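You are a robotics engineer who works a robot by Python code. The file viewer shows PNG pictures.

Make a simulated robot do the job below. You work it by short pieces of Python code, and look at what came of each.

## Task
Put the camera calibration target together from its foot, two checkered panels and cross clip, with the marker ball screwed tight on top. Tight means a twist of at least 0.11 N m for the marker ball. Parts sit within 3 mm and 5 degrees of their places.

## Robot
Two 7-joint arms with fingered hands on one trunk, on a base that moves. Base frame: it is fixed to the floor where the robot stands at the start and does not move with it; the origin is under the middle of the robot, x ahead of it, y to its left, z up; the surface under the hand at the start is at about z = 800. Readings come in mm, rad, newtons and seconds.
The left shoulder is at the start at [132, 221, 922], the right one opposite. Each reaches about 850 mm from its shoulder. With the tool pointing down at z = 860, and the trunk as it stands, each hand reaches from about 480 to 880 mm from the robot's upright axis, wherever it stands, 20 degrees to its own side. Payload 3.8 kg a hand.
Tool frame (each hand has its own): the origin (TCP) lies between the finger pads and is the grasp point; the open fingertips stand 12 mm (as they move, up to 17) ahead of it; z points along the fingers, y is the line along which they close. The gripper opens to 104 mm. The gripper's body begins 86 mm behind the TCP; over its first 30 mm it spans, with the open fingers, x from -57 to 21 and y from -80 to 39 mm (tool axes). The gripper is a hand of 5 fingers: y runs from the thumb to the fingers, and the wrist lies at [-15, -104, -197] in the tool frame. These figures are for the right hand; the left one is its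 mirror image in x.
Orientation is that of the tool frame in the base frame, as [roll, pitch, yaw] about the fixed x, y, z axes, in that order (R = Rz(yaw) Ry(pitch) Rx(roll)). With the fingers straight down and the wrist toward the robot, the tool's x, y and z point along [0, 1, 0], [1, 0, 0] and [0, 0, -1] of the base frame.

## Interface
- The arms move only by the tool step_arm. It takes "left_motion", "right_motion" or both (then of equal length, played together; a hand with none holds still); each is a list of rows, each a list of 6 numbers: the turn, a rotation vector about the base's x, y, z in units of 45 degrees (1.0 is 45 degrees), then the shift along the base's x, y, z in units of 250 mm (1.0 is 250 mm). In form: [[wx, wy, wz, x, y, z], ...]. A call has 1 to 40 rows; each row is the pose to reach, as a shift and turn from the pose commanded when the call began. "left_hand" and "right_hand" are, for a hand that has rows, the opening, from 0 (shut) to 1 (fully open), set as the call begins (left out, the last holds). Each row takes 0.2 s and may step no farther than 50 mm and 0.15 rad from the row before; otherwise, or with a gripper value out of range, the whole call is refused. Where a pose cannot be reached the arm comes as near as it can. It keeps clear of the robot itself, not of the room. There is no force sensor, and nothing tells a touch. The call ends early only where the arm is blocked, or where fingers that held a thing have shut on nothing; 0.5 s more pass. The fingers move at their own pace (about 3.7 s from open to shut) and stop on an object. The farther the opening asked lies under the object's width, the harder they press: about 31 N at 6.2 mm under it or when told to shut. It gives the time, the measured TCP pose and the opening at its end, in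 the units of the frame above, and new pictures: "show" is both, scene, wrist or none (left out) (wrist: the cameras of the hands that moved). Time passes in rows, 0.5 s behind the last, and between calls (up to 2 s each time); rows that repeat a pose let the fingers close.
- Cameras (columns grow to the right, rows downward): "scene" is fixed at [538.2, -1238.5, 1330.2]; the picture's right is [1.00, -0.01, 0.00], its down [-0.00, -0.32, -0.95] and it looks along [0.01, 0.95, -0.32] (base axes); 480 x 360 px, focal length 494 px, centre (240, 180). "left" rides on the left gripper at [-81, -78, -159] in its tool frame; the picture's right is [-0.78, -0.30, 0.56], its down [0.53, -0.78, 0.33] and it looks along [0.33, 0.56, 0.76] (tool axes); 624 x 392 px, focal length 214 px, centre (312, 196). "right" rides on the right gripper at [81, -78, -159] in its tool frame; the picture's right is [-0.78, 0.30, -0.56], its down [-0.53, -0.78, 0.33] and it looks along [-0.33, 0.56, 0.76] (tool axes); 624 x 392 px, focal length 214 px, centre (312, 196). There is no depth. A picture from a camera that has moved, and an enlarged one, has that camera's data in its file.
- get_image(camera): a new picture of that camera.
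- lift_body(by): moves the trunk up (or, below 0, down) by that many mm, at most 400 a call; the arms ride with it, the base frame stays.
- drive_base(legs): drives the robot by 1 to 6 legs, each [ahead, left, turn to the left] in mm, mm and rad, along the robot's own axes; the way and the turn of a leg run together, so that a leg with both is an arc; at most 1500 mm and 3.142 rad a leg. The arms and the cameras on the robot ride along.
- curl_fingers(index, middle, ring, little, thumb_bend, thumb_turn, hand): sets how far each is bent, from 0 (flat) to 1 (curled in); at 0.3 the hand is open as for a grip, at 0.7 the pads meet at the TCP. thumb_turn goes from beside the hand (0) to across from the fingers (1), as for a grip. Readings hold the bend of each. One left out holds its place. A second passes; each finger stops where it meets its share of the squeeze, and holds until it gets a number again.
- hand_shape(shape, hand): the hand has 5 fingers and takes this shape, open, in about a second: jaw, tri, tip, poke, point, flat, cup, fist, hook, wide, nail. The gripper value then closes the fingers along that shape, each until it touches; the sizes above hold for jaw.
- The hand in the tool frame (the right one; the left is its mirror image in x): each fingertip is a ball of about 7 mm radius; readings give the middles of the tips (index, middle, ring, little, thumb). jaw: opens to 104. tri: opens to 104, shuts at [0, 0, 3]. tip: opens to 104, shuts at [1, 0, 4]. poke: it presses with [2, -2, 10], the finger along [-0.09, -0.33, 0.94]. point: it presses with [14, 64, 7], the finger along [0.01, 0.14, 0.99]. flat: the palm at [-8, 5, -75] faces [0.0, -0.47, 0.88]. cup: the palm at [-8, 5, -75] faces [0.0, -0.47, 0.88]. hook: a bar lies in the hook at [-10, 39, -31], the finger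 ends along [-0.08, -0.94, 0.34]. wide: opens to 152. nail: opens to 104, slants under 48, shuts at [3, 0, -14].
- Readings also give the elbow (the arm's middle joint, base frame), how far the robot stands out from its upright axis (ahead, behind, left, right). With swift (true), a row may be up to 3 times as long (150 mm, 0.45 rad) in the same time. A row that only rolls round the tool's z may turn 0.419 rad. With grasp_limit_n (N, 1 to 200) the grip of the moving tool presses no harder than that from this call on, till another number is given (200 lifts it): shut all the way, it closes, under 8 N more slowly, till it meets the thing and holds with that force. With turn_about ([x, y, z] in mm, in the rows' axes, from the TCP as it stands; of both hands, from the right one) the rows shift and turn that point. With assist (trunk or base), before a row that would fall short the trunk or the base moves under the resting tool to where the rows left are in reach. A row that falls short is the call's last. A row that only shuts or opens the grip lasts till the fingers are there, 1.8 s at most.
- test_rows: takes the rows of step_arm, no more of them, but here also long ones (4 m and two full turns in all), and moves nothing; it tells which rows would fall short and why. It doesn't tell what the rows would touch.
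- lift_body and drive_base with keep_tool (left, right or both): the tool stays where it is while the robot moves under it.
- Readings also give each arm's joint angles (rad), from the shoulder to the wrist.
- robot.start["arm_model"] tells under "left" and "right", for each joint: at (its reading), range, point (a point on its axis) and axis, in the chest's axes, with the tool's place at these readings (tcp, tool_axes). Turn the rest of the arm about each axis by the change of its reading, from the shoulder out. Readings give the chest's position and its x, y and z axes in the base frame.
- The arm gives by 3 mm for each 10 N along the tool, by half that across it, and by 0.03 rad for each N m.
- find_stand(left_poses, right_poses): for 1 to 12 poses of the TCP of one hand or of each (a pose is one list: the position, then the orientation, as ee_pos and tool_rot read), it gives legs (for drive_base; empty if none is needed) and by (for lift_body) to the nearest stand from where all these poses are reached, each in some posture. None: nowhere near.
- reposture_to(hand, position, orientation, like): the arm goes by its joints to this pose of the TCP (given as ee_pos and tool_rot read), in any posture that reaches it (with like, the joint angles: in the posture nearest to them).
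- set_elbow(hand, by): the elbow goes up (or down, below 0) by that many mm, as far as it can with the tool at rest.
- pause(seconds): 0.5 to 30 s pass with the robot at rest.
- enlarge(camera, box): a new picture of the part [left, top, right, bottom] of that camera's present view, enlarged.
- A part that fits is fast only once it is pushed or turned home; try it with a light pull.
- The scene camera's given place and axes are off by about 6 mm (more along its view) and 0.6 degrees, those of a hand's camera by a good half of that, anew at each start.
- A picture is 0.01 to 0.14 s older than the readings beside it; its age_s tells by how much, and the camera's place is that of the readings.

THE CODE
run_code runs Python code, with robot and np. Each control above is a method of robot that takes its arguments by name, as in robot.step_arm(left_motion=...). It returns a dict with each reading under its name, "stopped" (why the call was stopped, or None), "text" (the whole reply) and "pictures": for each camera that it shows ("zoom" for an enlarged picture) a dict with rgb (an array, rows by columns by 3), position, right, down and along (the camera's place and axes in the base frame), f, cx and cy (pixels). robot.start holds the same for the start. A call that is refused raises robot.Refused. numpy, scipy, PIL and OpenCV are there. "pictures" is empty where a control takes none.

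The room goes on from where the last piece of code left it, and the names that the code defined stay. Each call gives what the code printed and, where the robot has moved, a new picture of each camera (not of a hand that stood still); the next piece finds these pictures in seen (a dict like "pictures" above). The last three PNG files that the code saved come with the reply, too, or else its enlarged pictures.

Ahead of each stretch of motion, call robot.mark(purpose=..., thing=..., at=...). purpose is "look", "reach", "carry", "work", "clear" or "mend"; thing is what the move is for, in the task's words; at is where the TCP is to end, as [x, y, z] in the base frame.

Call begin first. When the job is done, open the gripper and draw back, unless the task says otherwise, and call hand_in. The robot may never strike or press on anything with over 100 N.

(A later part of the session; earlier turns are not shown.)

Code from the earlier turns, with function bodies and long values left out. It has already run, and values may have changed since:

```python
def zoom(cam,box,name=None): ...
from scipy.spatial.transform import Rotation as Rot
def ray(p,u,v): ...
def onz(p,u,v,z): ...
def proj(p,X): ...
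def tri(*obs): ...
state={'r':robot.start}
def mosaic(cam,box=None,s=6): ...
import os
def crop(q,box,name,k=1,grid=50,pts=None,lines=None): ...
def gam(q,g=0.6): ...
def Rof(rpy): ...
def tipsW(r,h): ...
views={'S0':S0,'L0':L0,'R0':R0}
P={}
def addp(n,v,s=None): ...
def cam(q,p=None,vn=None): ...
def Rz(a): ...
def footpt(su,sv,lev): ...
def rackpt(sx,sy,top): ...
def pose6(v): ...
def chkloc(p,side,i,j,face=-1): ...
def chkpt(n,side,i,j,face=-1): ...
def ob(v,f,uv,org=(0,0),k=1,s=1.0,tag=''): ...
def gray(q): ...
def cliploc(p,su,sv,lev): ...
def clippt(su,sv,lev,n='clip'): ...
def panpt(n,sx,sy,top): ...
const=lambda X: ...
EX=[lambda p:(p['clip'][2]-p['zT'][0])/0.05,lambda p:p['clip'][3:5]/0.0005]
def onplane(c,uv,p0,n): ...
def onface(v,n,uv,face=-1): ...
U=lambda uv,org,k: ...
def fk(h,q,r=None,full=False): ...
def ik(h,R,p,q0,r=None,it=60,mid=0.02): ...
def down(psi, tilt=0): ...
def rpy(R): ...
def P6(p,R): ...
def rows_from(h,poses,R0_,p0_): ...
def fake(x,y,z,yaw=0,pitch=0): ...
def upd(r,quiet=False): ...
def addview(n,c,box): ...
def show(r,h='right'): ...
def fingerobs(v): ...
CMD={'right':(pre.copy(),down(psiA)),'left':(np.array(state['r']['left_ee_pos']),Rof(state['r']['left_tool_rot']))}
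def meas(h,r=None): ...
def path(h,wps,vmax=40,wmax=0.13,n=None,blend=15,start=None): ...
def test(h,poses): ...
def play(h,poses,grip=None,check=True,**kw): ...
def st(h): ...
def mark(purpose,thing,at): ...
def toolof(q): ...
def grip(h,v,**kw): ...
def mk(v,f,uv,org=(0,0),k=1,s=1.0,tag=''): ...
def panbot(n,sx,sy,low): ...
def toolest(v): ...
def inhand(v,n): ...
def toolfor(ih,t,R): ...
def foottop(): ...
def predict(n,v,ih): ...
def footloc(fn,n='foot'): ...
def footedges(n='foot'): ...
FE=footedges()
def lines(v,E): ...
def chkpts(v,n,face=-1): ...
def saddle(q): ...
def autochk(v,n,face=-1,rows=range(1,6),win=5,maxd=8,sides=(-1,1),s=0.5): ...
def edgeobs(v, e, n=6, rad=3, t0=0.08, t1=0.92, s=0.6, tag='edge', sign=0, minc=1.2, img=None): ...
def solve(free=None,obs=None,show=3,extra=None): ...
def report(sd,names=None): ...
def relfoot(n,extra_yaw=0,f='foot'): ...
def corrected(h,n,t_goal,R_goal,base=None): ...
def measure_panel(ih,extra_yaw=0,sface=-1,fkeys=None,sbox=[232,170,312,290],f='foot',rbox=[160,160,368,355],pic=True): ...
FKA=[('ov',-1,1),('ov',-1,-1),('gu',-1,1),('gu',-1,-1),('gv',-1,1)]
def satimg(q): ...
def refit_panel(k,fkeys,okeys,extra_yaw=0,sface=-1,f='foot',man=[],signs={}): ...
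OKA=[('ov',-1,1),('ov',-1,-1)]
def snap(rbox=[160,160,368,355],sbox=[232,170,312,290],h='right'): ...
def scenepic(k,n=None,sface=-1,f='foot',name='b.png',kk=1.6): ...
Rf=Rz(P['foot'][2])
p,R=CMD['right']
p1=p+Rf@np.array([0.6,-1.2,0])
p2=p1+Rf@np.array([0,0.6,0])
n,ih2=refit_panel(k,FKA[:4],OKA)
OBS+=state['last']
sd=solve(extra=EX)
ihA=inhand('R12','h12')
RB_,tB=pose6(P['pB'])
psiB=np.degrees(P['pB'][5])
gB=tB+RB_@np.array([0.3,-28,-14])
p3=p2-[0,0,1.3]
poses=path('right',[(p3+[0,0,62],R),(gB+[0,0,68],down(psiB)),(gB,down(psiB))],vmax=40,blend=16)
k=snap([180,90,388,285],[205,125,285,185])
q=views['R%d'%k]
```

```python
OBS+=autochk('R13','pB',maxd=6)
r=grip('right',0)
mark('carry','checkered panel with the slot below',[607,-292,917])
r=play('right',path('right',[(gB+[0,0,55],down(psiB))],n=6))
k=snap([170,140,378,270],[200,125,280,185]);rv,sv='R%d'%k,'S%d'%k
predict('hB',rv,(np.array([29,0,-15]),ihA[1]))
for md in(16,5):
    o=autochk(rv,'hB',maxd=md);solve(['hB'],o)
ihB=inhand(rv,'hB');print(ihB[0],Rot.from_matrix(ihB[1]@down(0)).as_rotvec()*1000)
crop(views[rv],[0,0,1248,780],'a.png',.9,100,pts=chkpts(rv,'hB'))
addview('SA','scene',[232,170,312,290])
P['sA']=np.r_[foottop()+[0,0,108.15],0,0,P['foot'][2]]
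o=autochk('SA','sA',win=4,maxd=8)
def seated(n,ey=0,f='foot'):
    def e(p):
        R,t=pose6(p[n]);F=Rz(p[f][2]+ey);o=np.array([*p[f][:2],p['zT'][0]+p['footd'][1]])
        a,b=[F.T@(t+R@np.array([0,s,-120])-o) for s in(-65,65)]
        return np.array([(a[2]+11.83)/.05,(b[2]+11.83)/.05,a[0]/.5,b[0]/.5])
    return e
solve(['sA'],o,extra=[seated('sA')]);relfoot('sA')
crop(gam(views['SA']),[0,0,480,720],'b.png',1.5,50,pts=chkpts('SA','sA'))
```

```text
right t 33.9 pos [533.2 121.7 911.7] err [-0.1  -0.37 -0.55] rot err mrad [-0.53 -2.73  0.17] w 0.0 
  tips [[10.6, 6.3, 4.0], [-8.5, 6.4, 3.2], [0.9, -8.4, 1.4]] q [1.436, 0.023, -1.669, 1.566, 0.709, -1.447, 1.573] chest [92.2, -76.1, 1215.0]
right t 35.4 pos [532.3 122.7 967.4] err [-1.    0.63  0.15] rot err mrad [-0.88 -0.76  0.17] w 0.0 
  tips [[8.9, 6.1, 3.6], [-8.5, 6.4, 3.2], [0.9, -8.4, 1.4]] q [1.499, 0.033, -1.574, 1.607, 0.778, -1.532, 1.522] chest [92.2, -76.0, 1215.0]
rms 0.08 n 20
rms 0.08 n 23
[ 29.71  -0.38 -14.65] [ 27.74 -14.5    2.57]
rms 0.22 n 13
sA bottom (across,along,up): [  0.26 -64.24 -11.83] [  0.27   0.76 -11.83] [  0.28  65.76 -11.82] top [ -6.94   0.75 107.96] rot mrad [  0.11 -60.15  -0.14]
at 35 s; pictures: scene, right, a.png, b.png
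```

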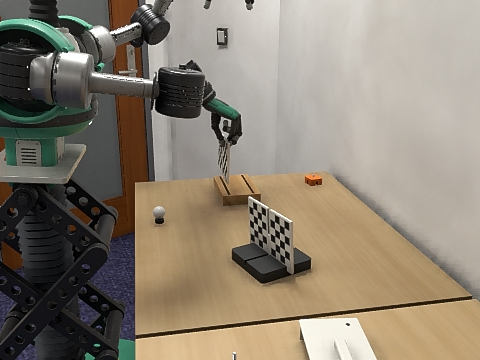

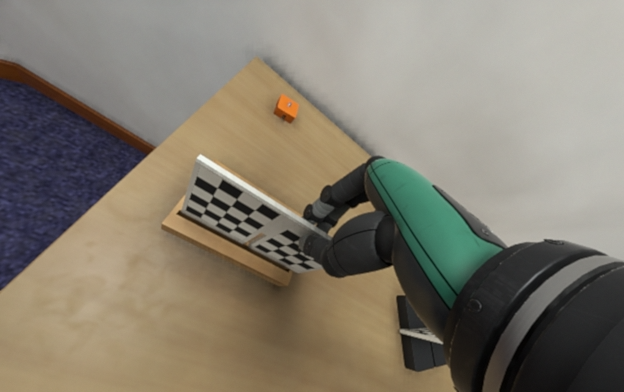

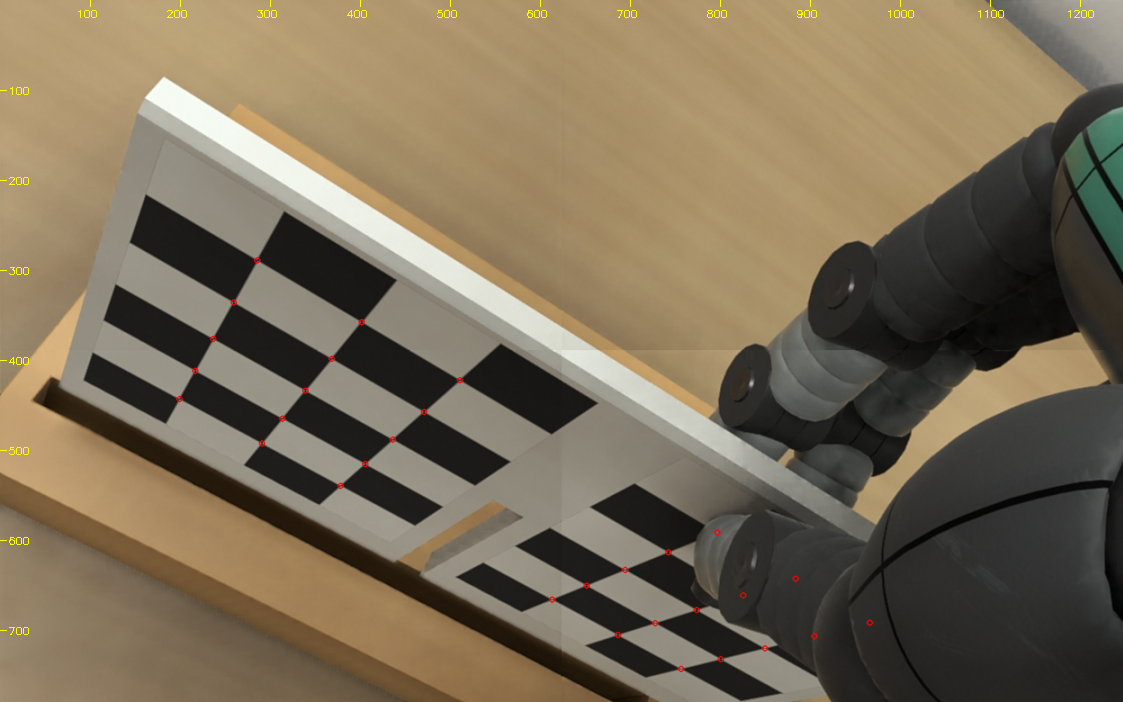

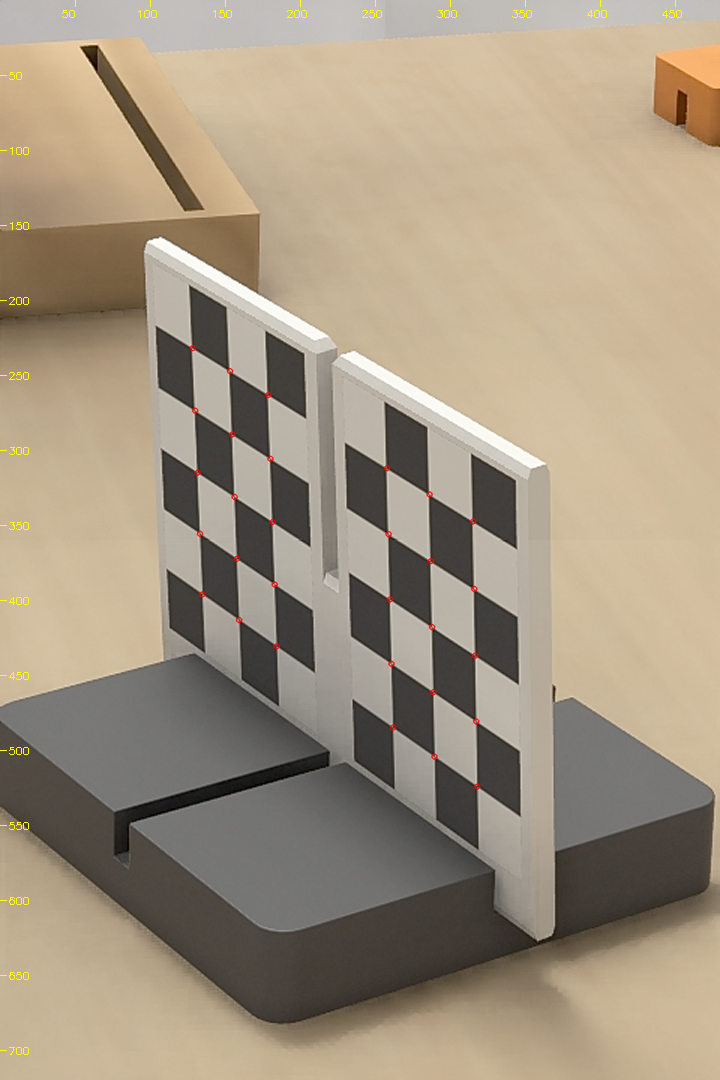

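```python
Rf=Rz(P['foot'][2]);RBg=Rz(P['foot'][2]-np.pi/2)
def Bpose(u,v,zb): return foottop()+Rf@np.array([u,v,zb+120])
w1=toolfor(ihB,Bpose(-3.2,.5,108+36),RBg);w2=toolfor(ihB,Bpose(-3.2,.5,108+6),RBg)
poses=path('right',[w1,w2],vmax=34,wmax=.11)
print(np.array([x[0] for x in poses]))
r=play('right',poses)
k=snap([130,140,338,392],[222,120,302,300]);rv,sv='R%d'%k,'S%d'%k;n='h%d'%k
predict(n,rv,ihB)
for md in(14,5):
    o=autochk(rv,n,maxd=md);solve([n],o)
crop(gam(views[rv],.8),[0,0,1248,1512],'a.png',.8,100,pts=chkpts(rv,n)+chkpts(rv,'sA',1),lines=lines(rv,FE.values()))
crop(gam(views[sv],.8),[0,0,480,1080],'b.png',1.2,50,pts=chkpts(sv,n,1)+chkpts(sv,'sA'))
```

```text
[[ 534.48  115.07  969.02]
 [ 537.6    96.43  973.74]
 [ 542.68   66.14  981.41]
 [ 547.75   35.85  989.09]
 [ 552.83    5.55  996.76]
 [ 557.9   -24.74 1004.43]
 [ 562.98  -55.03 1012.1 ]
 [ 568.06  -85.33 1019.78]
 [ 573.13 -115.62 1027.45]
 [ 578.21 -145.91 1035.12]
 [ 583.29 -176.2  1042.8 ]
 [ 588.36 -206.5  1050.47]
 [ 593.44 -236.79 1058.14]
 [ 598.49 -266.92 1065.6 ]
 [ 602.35 -289.97 1063.87]
 [ 603.01 -293.92 1049.52]
 [ 603.08 -294.3  1042.71]]
right t 39.2 pos [ 602.6 -293.7 1040.9] err [-0.48  0.6  -1.81] rot err mrad [5.13 3.46 1.67] w 0.0 
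  tips [[8.5, 5.2, 3.8], [-8.5, 6.4, 3.2], [-0.2, -9.1, 1.7]] q [1.888, 0.958, -1.772, 1.995, 1.126, -1.874, 2.114] chest [93.2, -76.3, 1216.7]
rms 0.09 n 22
rms 0.09 n 22
at 39 s; pictures: scene, right, a.png, b.png
```

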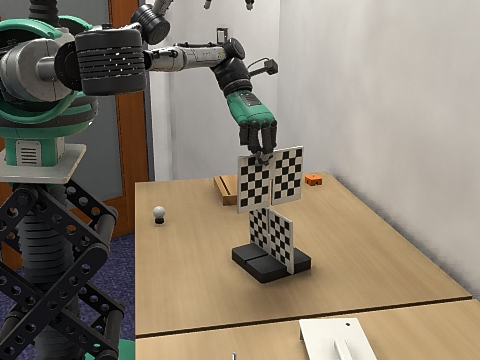

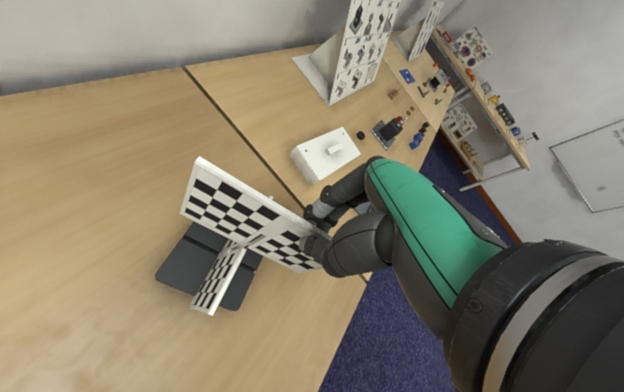

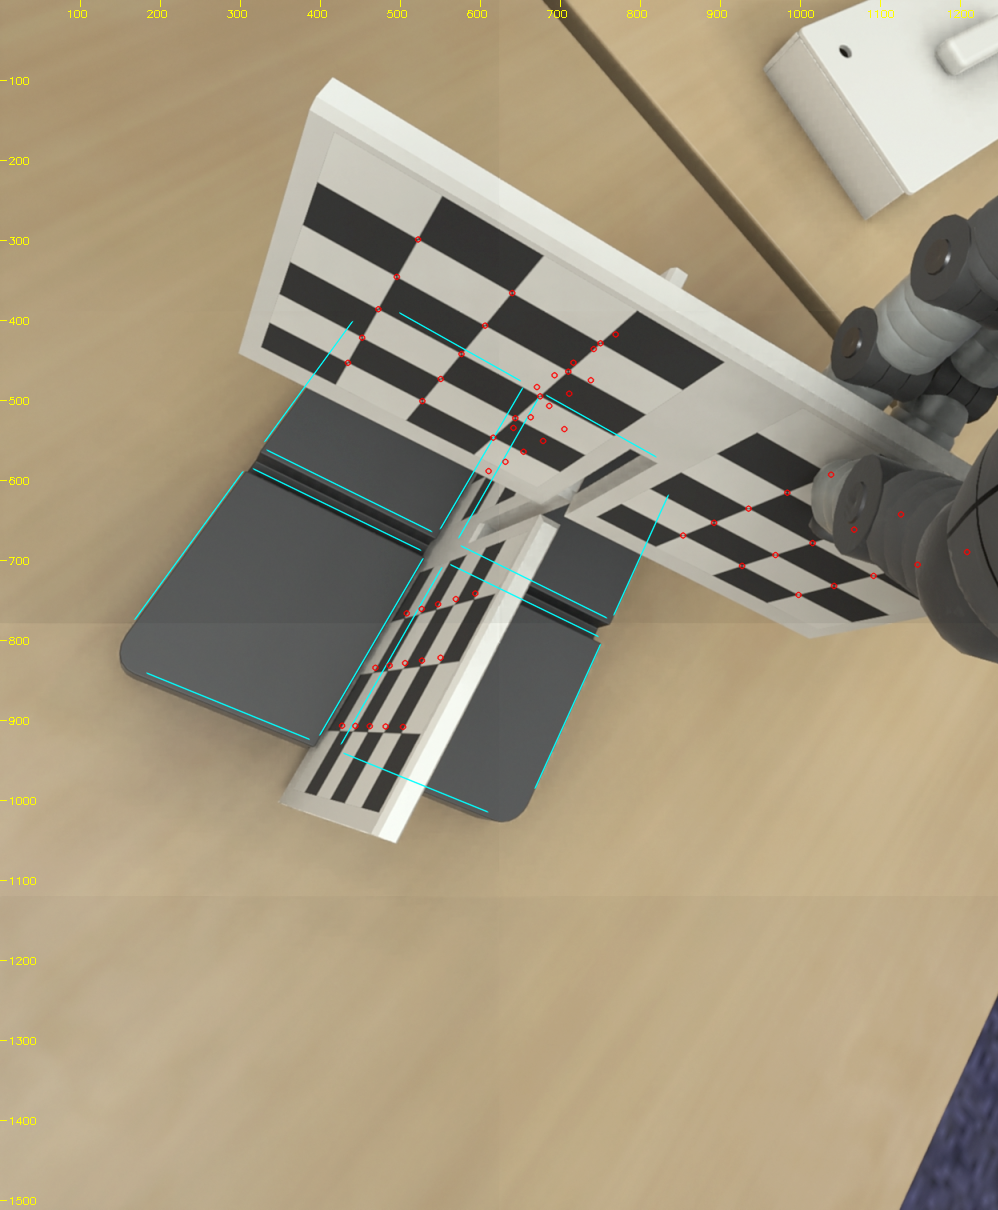

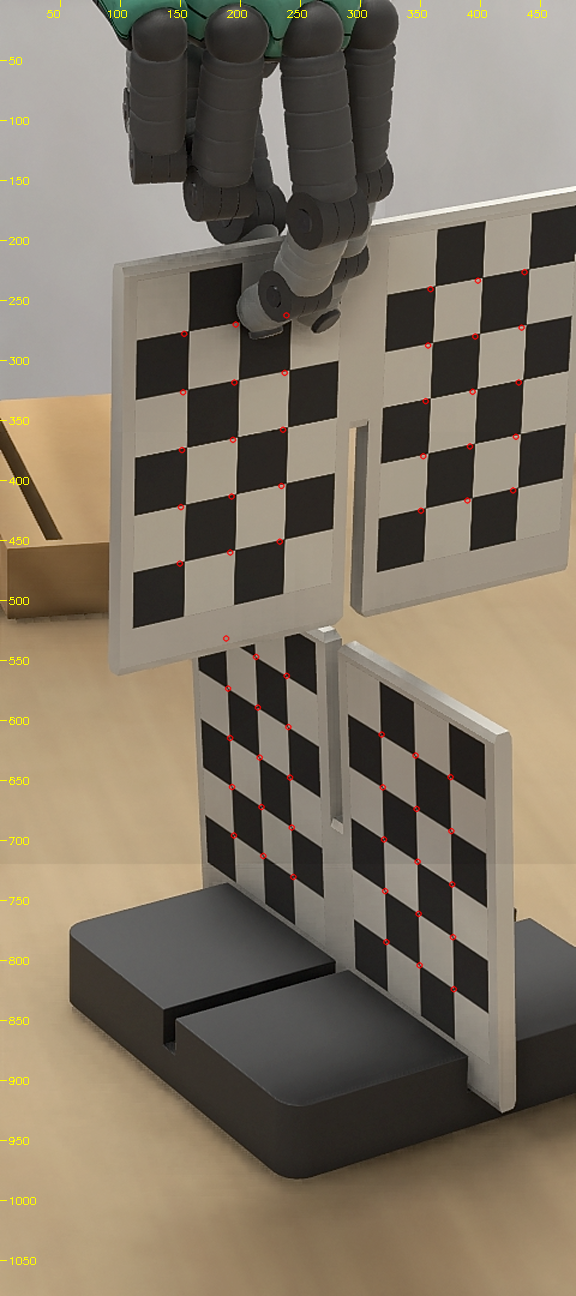

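```python
OKB=[('ou',1,1),('ou',-1,1),('ov',-1,1)]
def fitB(k,nA,freeA=True,f='foot',extra=[],pic=True):
    rv,sv,n='R%d'%k,'S%d'%k,'h%d'%k
    P['v_'+rv]=np.zeros(6);E=footedges(f);sat=satimg(views[rv])
    e=[]
    for k_ in OKB: e+=edgeobs(rv,E[k_],tag=str(k_),rad=14,img=sat,minc=4,t0=.62 if k_[0]=='ov' else .08)
    solve(['v_'+rv],e,show=0)
    predict(n,rv,ihB)
    for md in(14,5):
        o=autochk(rv,n,maxd=md);solve([n],o,show=0)
    fr=[n,'v_'+rv]+([nA] if freeA else []);ex=([seated(nA,0,f)] if freeA else [])+extra
    for md in(8,4):
        o2=autochk(sv,n,1,win=4,maxd=md);o3=autochk(sv,nA,-1,win=4,maxd=md+2)
        solve(fr,o+o2+o3+e,show=0,extra=ex)
    o4=autochk(rv,nA,1,win=4,maxd=5,sides=(1,))
    e=[]
    for k_ in OKB: e+=edgeobs(rv,E[k_],tag=str(k_),rad=2.5,t0=.62 if k_[0]=='ov' else .08,minc=4)
    print(len(o),len(o2),len(o3),len(o4),len(e))
    state['last']=o+o2+o3+o4+e
    solve(fr,state['last'],extra=ex)
    relB(n,nA,f)
    i=inhand(rv,n);print('in hand',i[0],Rot.from_matrix(i[1]@down(0)).as_rotvec()*1000,'view corr',P['v_'+rv])
    if pic:
        s=views[rv]['rgb'].shape;crop(gam(views[rv],.8),[0,0,s[1],s[0]],'a.png',.7,100,pts=[x[2] for x in o+o4+e],lines=lines(rv,[E[x] for x in OKB]))
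        s=views[sv]['rgb'].shape;crop(gam(views[sv],.8),[0,0,s[1],s[0]],'b.png',1.2,50,pts=[x[2] for x in o2+o3],lines=lines(sv,[E[x] for x in E if x[0][0]=='o' and x[1:]!=(1,1)]))
    return n,i
def relB(n,nA,f='foot'):
    F=Rz(P[f][2]);o=np.array([*P[f][:2],P['zT'][0]+P['footd'][1]])
    R,t=pose6(P[nA]);print('A (u,v,z): top',F.T@(t-o),'slot floor',F.T@(t+R@[0,0,-60]-o),'bottom',F.T@(t+R@[0,0,-120]-o),'rot',Rot.from_matrix(F.T@R).as_rotvec()*1000)
    R,t=pose6(P[n]);print('B (u,v,z): bottom',*[F.T@(t+R@[0,s,-120]-o) for s in(-65,0,65)],'top',F.T@(t-o),'rot',Rot.from_matrix(F.T@R@Rz(np.pi/2)).as_rotvec()*1000)
n,ihB=fitB(15,'sA',pic=False)
OBS+=state['last'];EX.append(seated('sA'))
def used():
    class Spy(dict):
        def __getitem__(s,k): s.used.add(k);return dict.__getitem__(s,k)
    sp=Spy(P);sp.used=set()
    for v,f,uv,s,_ in OBS:
        sp.used|={'c_'+views[v]['cam'],'v_'+v}
        if isinstance(f,tuple): f[0](sp)
        elif getattr(f,'raw',False): f(sp,cam(v),uv)
        else: f(sp)
    return [n for n in P if n in sp.used]
sd=solve(used(),extra=EX);report(sd,['c_scene','c_right','zT','foot','footd','pand','v_R15'])
relB('h15','sA');ihB=inhand('R15','h15');print(ihB[0])
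```

```text
rms 1.74 n 18
rms 0.09 n 22
rms 0.09 n 22
rms 0.77 n 96
rms 0.77 n 96
22 28 28 15 12
rms 0.28 n 105
A (u,v,z): top [ -7.09   0.75 107.93] slot floor [-3.32  0.78 48.05] bottom [  0.44   0.8  -11.83] rot [  0.39 -62.82  -0.78]
B (u,v,z): bottom [-69.37   0.4  113.04] [ -4.38   1.6  112.9 ] [ 60.61   2.79 112.75] top [ -4.09   0.36 232.89] rot [10.29  2.3  18.38]
in hand [ 29.33  -0.8  -14.73] [ 33.53 -12.64 -14.37] view corr [ 0.22 -1.78 -0.2   0.    0.   -0.  ]
rms 0.41 n 907
  big R3 clip(0, 0, 't') [-1.04  2.49]
c_scene [-1.3974  2.4392 -5.3909 -0.0035  0.0141 -0.0014] +- [1.2386 0.7237 1.221  0.0005 0.0009 0.0006]
c_right [-2.2944  0.9931 -2.9698  0.0008 -0.0041 -0.0034] +- [0.6414 0.5107 0.4542 0.001  0.0009 0.001 ]
zT [800.6967] +- [0.5245]
foot [ 631.2417 -277.0341    0.5143] +- [0.4394 0.6734 0.0011]
footd [64.8977 23.0638  3.431  11.8947] +- [0.0618 0.2727 0.0139 0.1146]
pand [80.0116  3.2096] +- [0.0946 0.0356]
v_R15 [ 0.5372 -0.4817 -0.5137  0.001   0.0001 -0.0006] +- [0.5038 0.73   0.4562 0.0011 0.0011 0.001 ]
A (u,v,z): top [ -7.23   0.55 107.93] slot floor [-3.41  0.56 48.05] bottom [  0.41   0.57 -11.83] rot [  0.19 -63.64  -0.38]
B (u,v,z): bottom [-69.52   0.21 112.88] [ -4.53   1.37 112.78] [ 60.46   2.53 112.68] top [ -4.32   0.24 232.78] rot [ 9.39  1.62 17.87]
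[ 30.14  -0.48 -14.64]
at 39 s; pictures: none, as the robot has not moved
```

```python
Rf=Rz(P['foot'][2]);RBg=Rz(P['foot'][2]-np.pi/2)
zs=[112,110.5,107,101,92,81,70,60,54,51]
poses=[corrected('right','h15',Bpose(-3.4,.5,z),RBg) for z in zs]
mark('carry','checkered panel with the slot below',poses[-1][0]-[0,0,63])
r=play('right',poses)
k=snap([130,140,338,335],[225,140,311,290])
P['sA16']=P['sA'].copy()
n,ihB=fitB(k,'sA16')
```

```text
right t 41.4 pos [ 604.1 -291.6  981. ] err [0.53 1.69 0.1 ] rot err mrad [2.65 0.47 0.35] w 0.0 
  tips [[8.5, 5.2, 3.8], [-8.5, 6.4, 3.2], [-0.2, -9.1, 1.7]] q [1.799, 0.93, -1.855, 1.983, 1.038, -1.792, 2.213] chest [91.5, -76.2, 1214.5]
rms 1.62 n 16
rms 0.11 n 21
rms 0.11 n 21
rms 3.2 n 84
rms 1.97 n 81
21 26 18 15 16
rms 1.75 n 96
  big S16 sA16 1 1 1 [-0.45 -6.54]
  big S16 sA16 1 3 2 [-7.94 -6.12]
A (u,v,z): top [ -7.17   0.53 107.91] slot floor [-3.38  0.53 48.03] bottom [  0.41   0.54 -11.85] rot [  0.09 -63.14  -1.09]
B (u,v,z): bottom [-67.61   0.37  50.55] [-2.61  0.44 50.65] [62.39  0.5  50.75] top [ -2.8    0.72 170.65] rot [-2.36 -1.53  1.05]
in hand [ 30.09  -0.46 -14.64] [ 34.42 -11.39 -15.38] view corr [ 1.51 -0.25  1.26  0.    0.   -0.  ]
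at 41 s; pictures: scene, right, a.png, b.png
```

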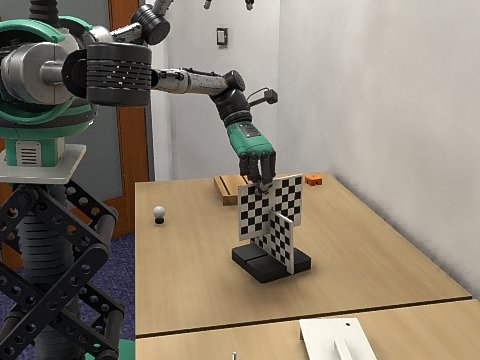

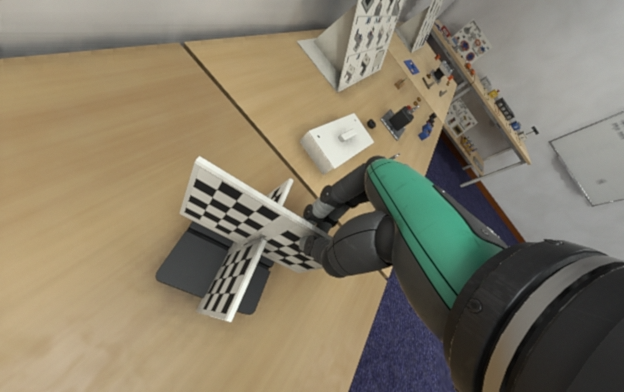

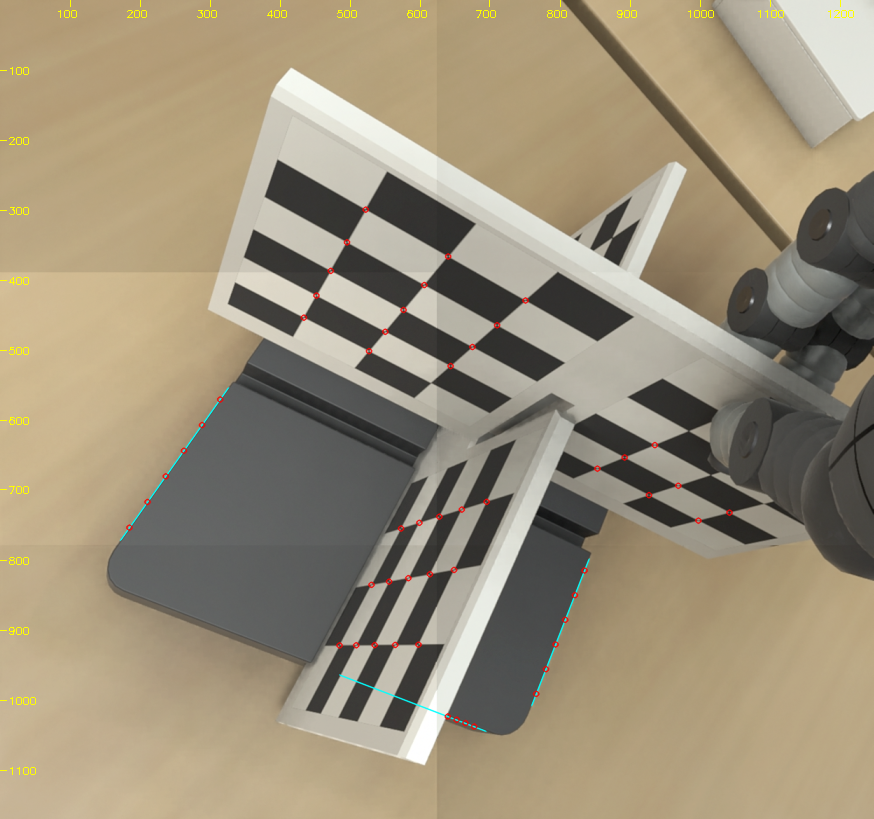

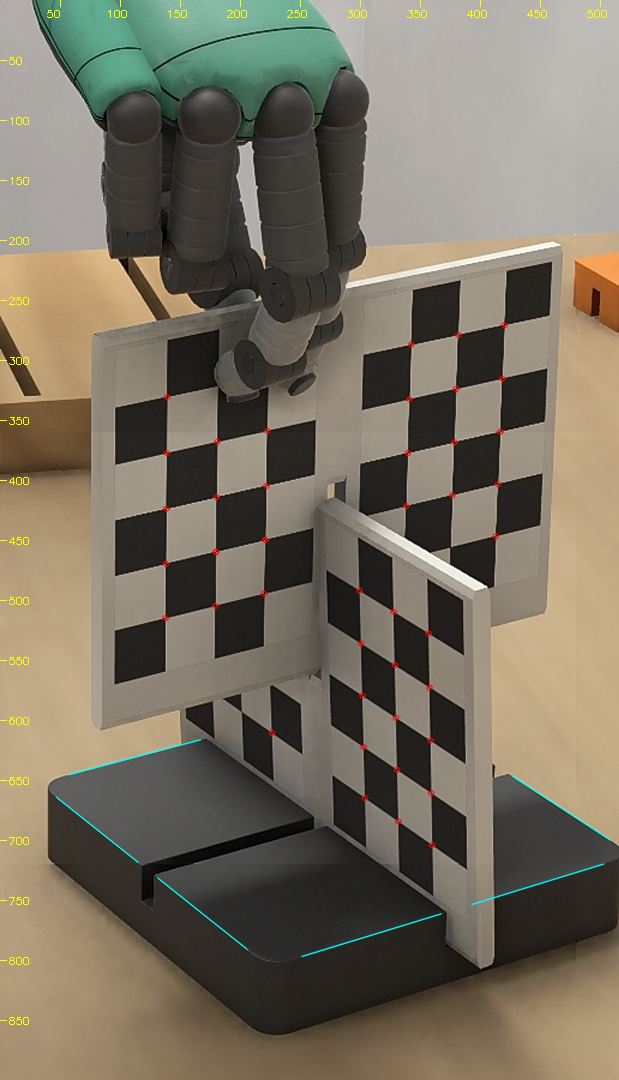

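```python
seq=[(-2.9,.45,49),(-2.9,.45,46),(-2.5,.4,42.5),(-1.4,.35,39),(-.2,.3,35),(.2,.2,29),(.2,.2,21),(.2,.2,13),(.2,.2,6),(.2,.2,2.5)]
poses=[corrected('right','h16',Bpose(*x),RBg) for x in seq]
r=play('right',poses)
k=snap([130,140,338,335],[225,150,311,290])
P['sA17']=np.r_[foottop()+Rf@[0,.5,108.15],0,0,P['foot'][2]]
_autochk=autochk
def autochk(v,n,face=-1,**kw):
    if v[0]=='S' and n.startswith('sA'): kw['sides']=(-1,)
    return _autochk(v,n,face,**kw)
n,ihB=fitB(k,'sA17')
```

```text
right t 43.7 pos [ 606.9 -291.7  931.7] err [ 0.52  0.53 -1.08] rot err mrad [ 1.35 -2.03  1.39] w 0.0 
  tips [[9.2, 6.0, 4.4], [-9.2, 5.7, 3.0], [-0.2, -9.1, 1.7]] q [1.703, 0.901, -1.885, 1.939, 0.963, -1.724, 2.26] chest [91.3, -76.3, 1214.5]
rms 0.67 n 16
rms 0.09 n 22
rms 0.09 n 22
rms 2.89 n 74
rms 0.55 n 70
22 17 15 14 16
rms 0.67 n 84
  big R17 ('ov', -1, 1) [-2.03  0.  ]
  big R17 ('ov', -1, 1) [-1.93  0.  ]
  big R17 ('ov', -1, 1) [-2.  0.]
A (u,v,z): top [ -1.26  -0.18 108.34] slot floor [-0.65 -0.35 48.34] bottom [ -0.03  -0.51 -11.66] rot [ -2.74 -10.25  -4.75]
B (u,v,z): bottom [-65.5    0.65   3.06] [-0.5   0.59  3.19] [64.5   0.53  3.32] top [ -0.74  -0.47 123.19] rot [ 8.85 -2.   -0.92]
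in hand [ 29.85   0.02 -14.49] [ 50.22 -15.51 -13.75] view corr [ 1.88  1.18 -0.26  0.01  0.    0.01]
at 44 s; pictures: scene, right, a.png, b.png
```

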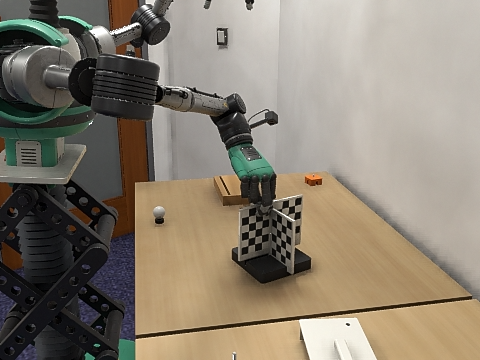

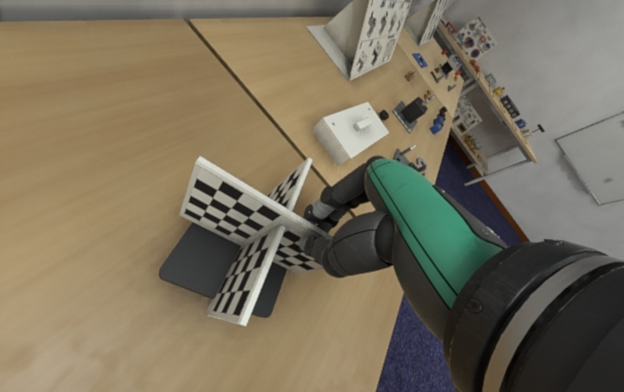

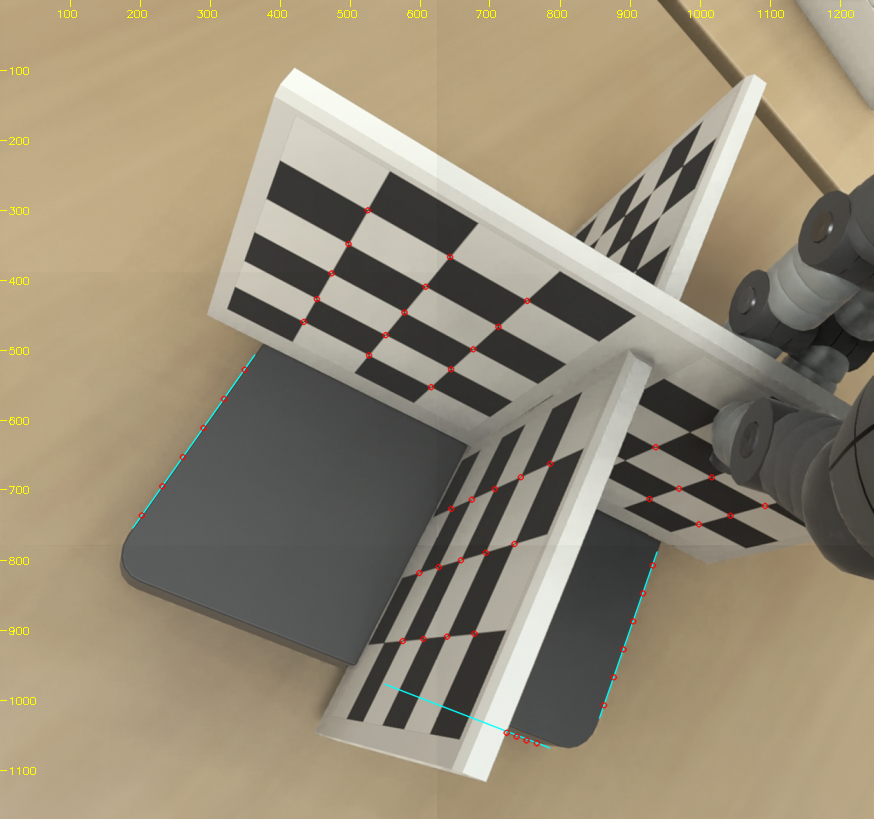

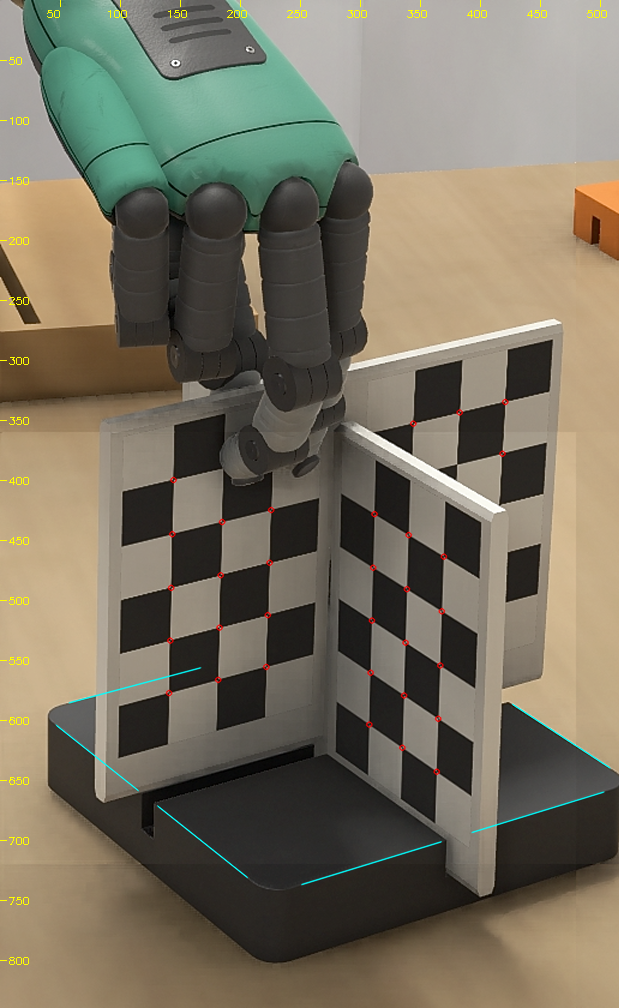

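```python
OKB=[('ou',1,1),('ou',-1,1)]
n,ihB=fitB(17,'sA17')
crop(gam(views['S17'],.5),[60,600,460,800],'b.png',3,50)
```

```text
rms 0.07 n 12
rms 0.09 n 22
rms 0.09 n 22
rms 2.87 n 70
rms 0.14 n 66
22 17 15 15 12
rms 0.16 n 81
A (u,v,z): top [ -0.8    0.39 108.15] slot floor [-0.32  0.4  48.15] bottom [  0.16   0.4  -11.85] rot [ 0.16 -8.04 -1.86]
B (u,v,z): bottom [-65.35   1.51   2.87] [-0.35  1.55  2.87] [64.65  1.58  2.88] top [ -0.35  -0.08 122.86] rot [13.55 -0.04  0.51]
in hand [ 29.81   0.04 -14.45] [ 50.   -14.7  -14.33] view corr [ 1.34  0.6  -0.35  0.    0.    0.  ]
at 44 s; pictures: a.png, b.png
```

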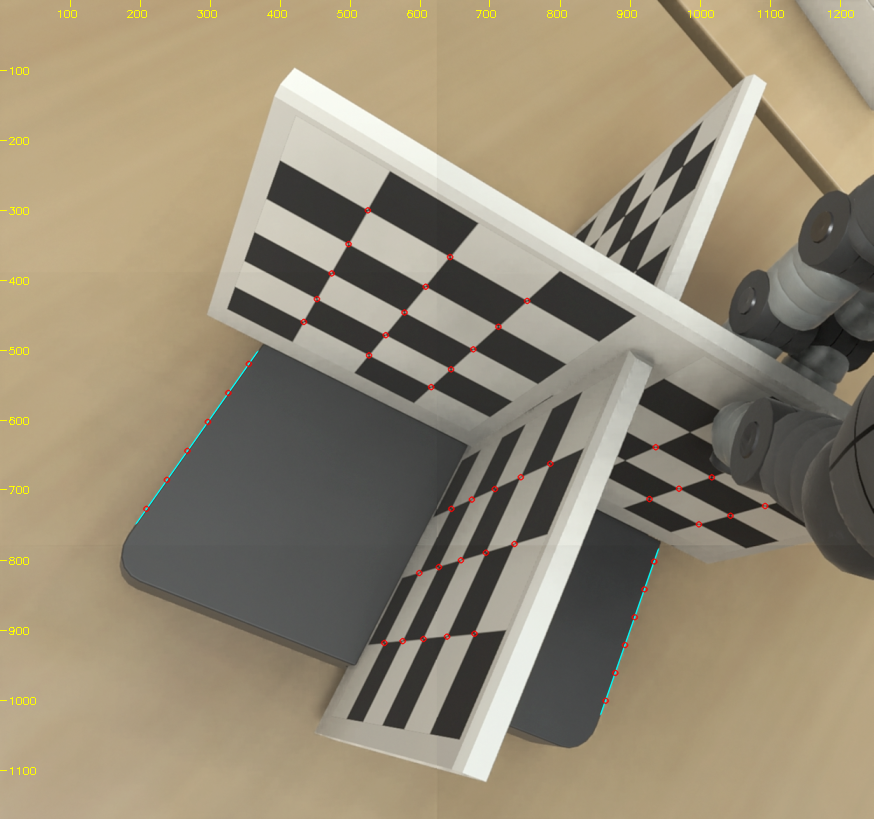

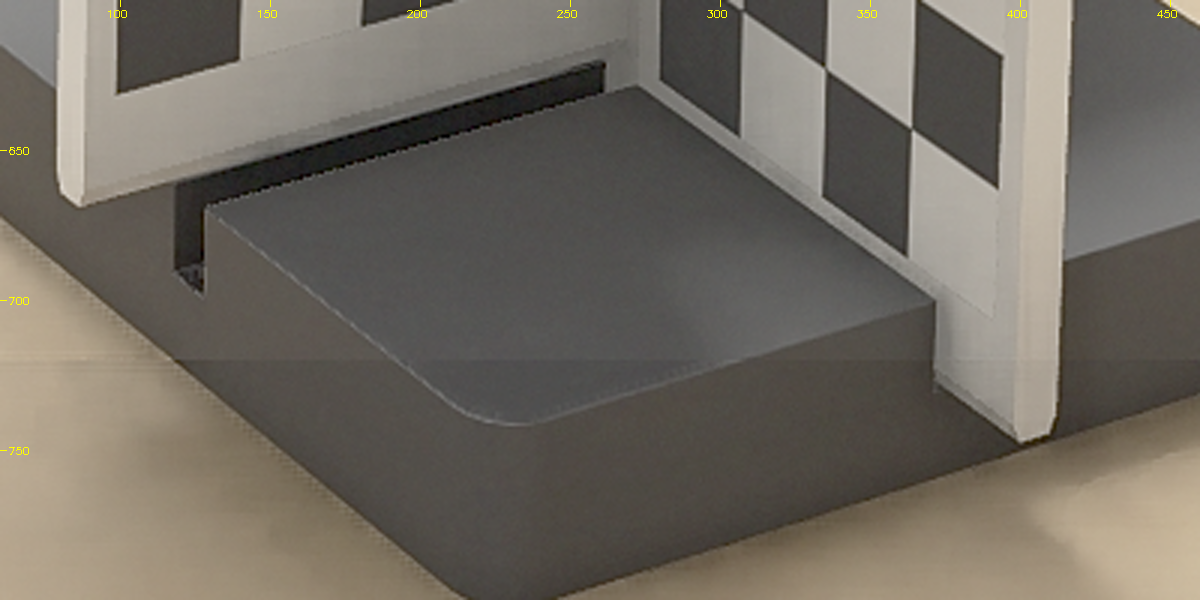

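```python
seq=[(0,.1,2.4),(0,.1,1.5),(0,.1,0),(0,.1,-2),(0,.1,-5),(0,.1,-8.5),(0,.1,-11.5),(0,.1,-14)]
poses=[corrected('right','h17',Bpose(*x),RBg) for x in seq]
mark('work','checkered panel with the slot below',poses[-1][0])
r=play('right',poses)
k=snap([130,140,338,335],[225,150,311,290])
P['sA18']=P['sA17'].copy()
n,ihB=fitB(k,'sA18')
```

```text
right t 45.8 pos [ 606.2 -291.2  929.3] err [-0.48  0.85 13.37] rot err mrad [ -4.   -16.14   1.47] w 0.0 
  tips [[9.4, 5.2, 3.4], [-7.8, 5.9, 2.9], [-0.1, -8.1, 2.2]] q [1.684, 0.89, -1.888, 1.932, 0.932, -1.726, 2.276] chest [90.2, -75.4, 1214.4]
rms 0.08 n 12
rms 0.08 n 20
rms 0.08 n 20
rms 0.91 n 66
rms 0.91 n 66
20 19 15 15 12
rms 0.85 n 81
  big S18 h18 1 1 3 [-1.55  1.03]
  big S18 h18 1 1 4 [-1.86 -1.58]
  big S18 h18 1 1 5 [-1.79 -3.85]
A (u,v,z): top [  0.02   0.31 108.17] slot floor [ 0.05  0.31 48.17] bottom [  0.08   0.3  -11.83] rot [-0.08 -0.51 -1.52]
B (u,v,z): bottom [-64.94   0.07  -0.06] [0.05 1.06 0.16] [65.04  2.05  0.38] top [ -0.34  -0.18 120.15] rot [10.3  -3.33 15.22]
in hand [ 29.64   0.07 -15.79] [ 70.39 -21.33 -31.68] view corr [0.53 0.19 0.95 0.   0.   0.  ]
at 46 s; pictures: scene, right, left, a.png, b.png
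```

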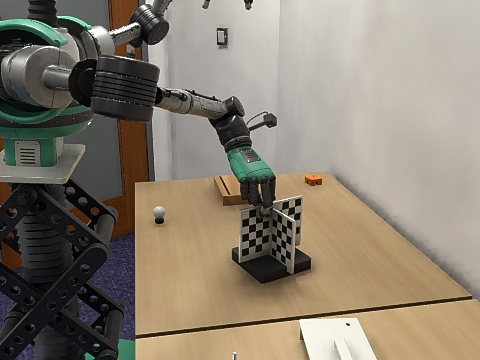

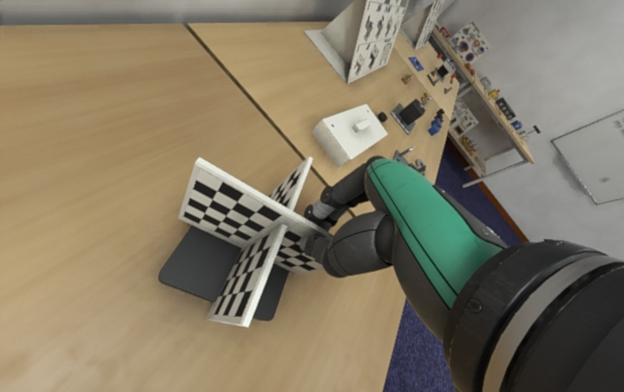

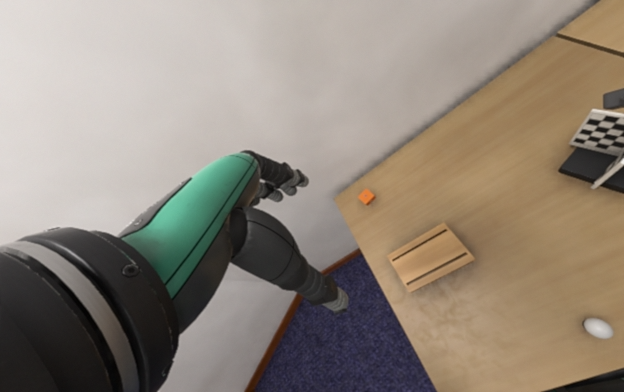

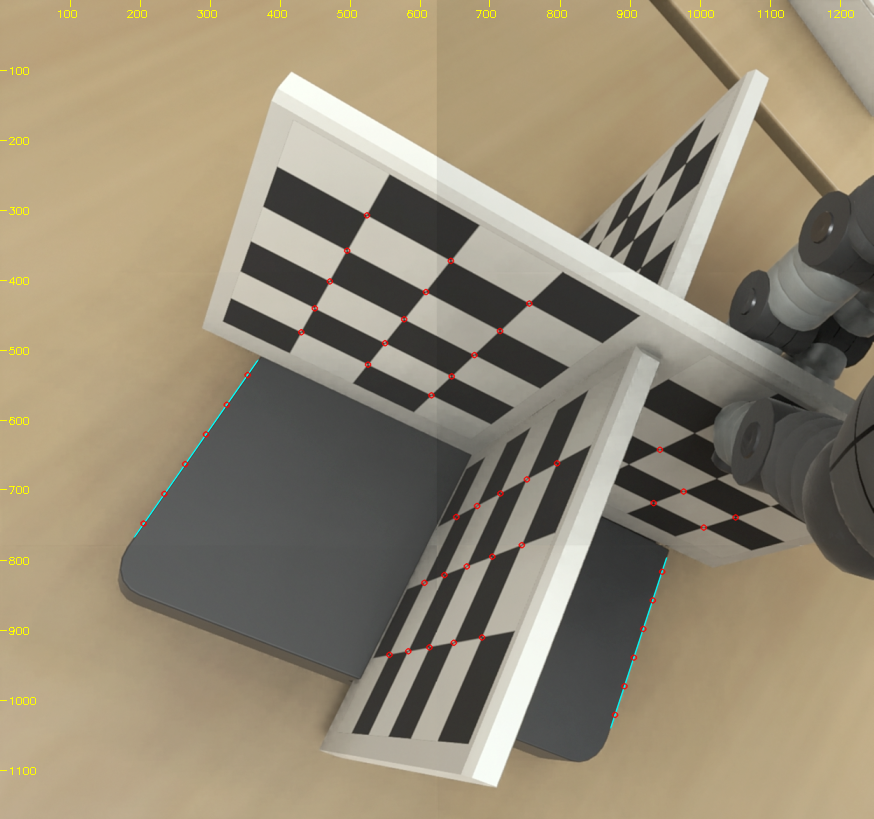

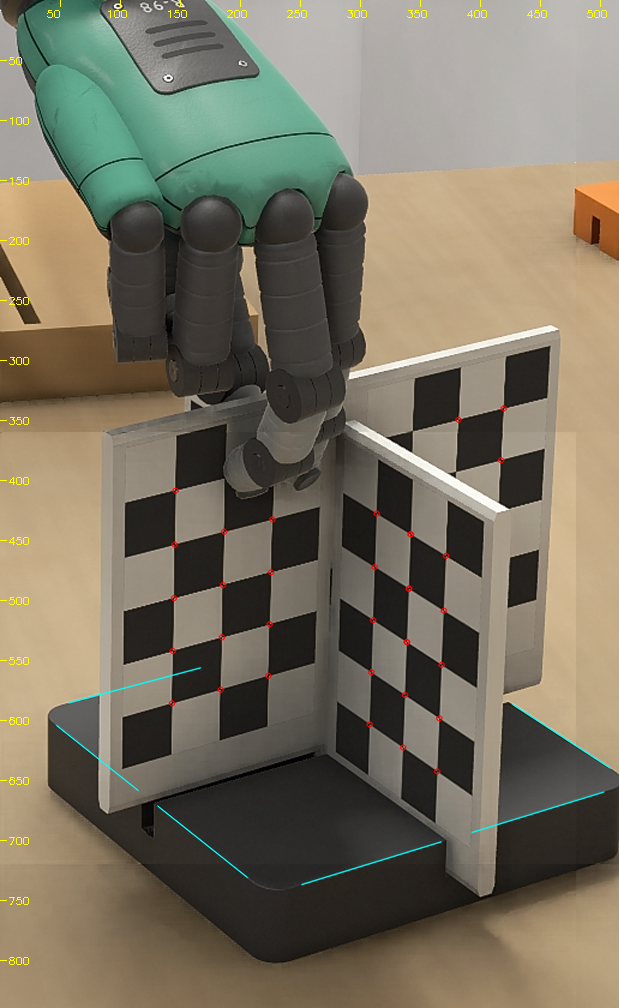

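```python
Rc=Rf@Rot.from_rotvec([-0.008,0,-0.006]).as_matrix()@Rf.T@RBg
w=corrected('right','h17',Bpose(0,.1,1.8),Rc)
mark('mend','checkered panel with the slot below',w[0])
r=play('right',path('right',[w],n=4))
def autochk(v,n,face=-1,**kw):
    if v[0]=='S' and n.startswith('sA'): kw['sides']=(-1,)
    o=_autochk(v,n,face,**kw)
    if v[0]=='S' and face==1: o=[x for x in o if not(x[4].split()[1]=='1' and int(x[4].split()[2])<3 and int(x[4].split()[3])>1)]
    return o
k=snap([130,140,338,335],[225,150,311,290])
P['sA19']=P['sA18'].copy()
n,ihB=fitB(k,'sA19')
```

```text
right t 46.7 pos [ 606.2 -290.9  929.2] err [-0.93  1.24 14.3 ] rot err mrad [ 1.83 -9.14 -2.16] w 0.0 
  tips [[9.4, 5.2, 3.4], [-7.8, 5.9, 2.9], [-0.1, -8.1, 2.2]] q [1.682, 0.878, -1.89, 1.927, 0.927, -1.742, 2.29] chest [89.9, -75.2, 1214.3]
rms 0.07 n 12
rms 0.09 n 20
rms 0.09 n 20
rms 0.15 n 63
rms 0.15 n 63
20 16 15 15 12
rms 0.16 n 78
A (u,v,z): top [  0.09   0.41 108.15] slot floor [ 0.1   0.41 48.15] bottom [  0.11   0.42 -11.85] rot [ 0.01 -0.15 -0.58]
B (u,v,z): bottom [-64.88   0.18  -0.01] [0.11 1.2  0.12] [65.1   2.22  0.25] top [ -0.11  -0.08 120.11] rot [10.69 -1.9  15.72]
in hand [ 29.57   0.19 -15.91] [ 84.68 -21.65 -41.45] view corr [ 2.16 -0.54  1.48  0.    0.    0.  ]
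at 47 s; pictures: scene, a.png, b.png
```

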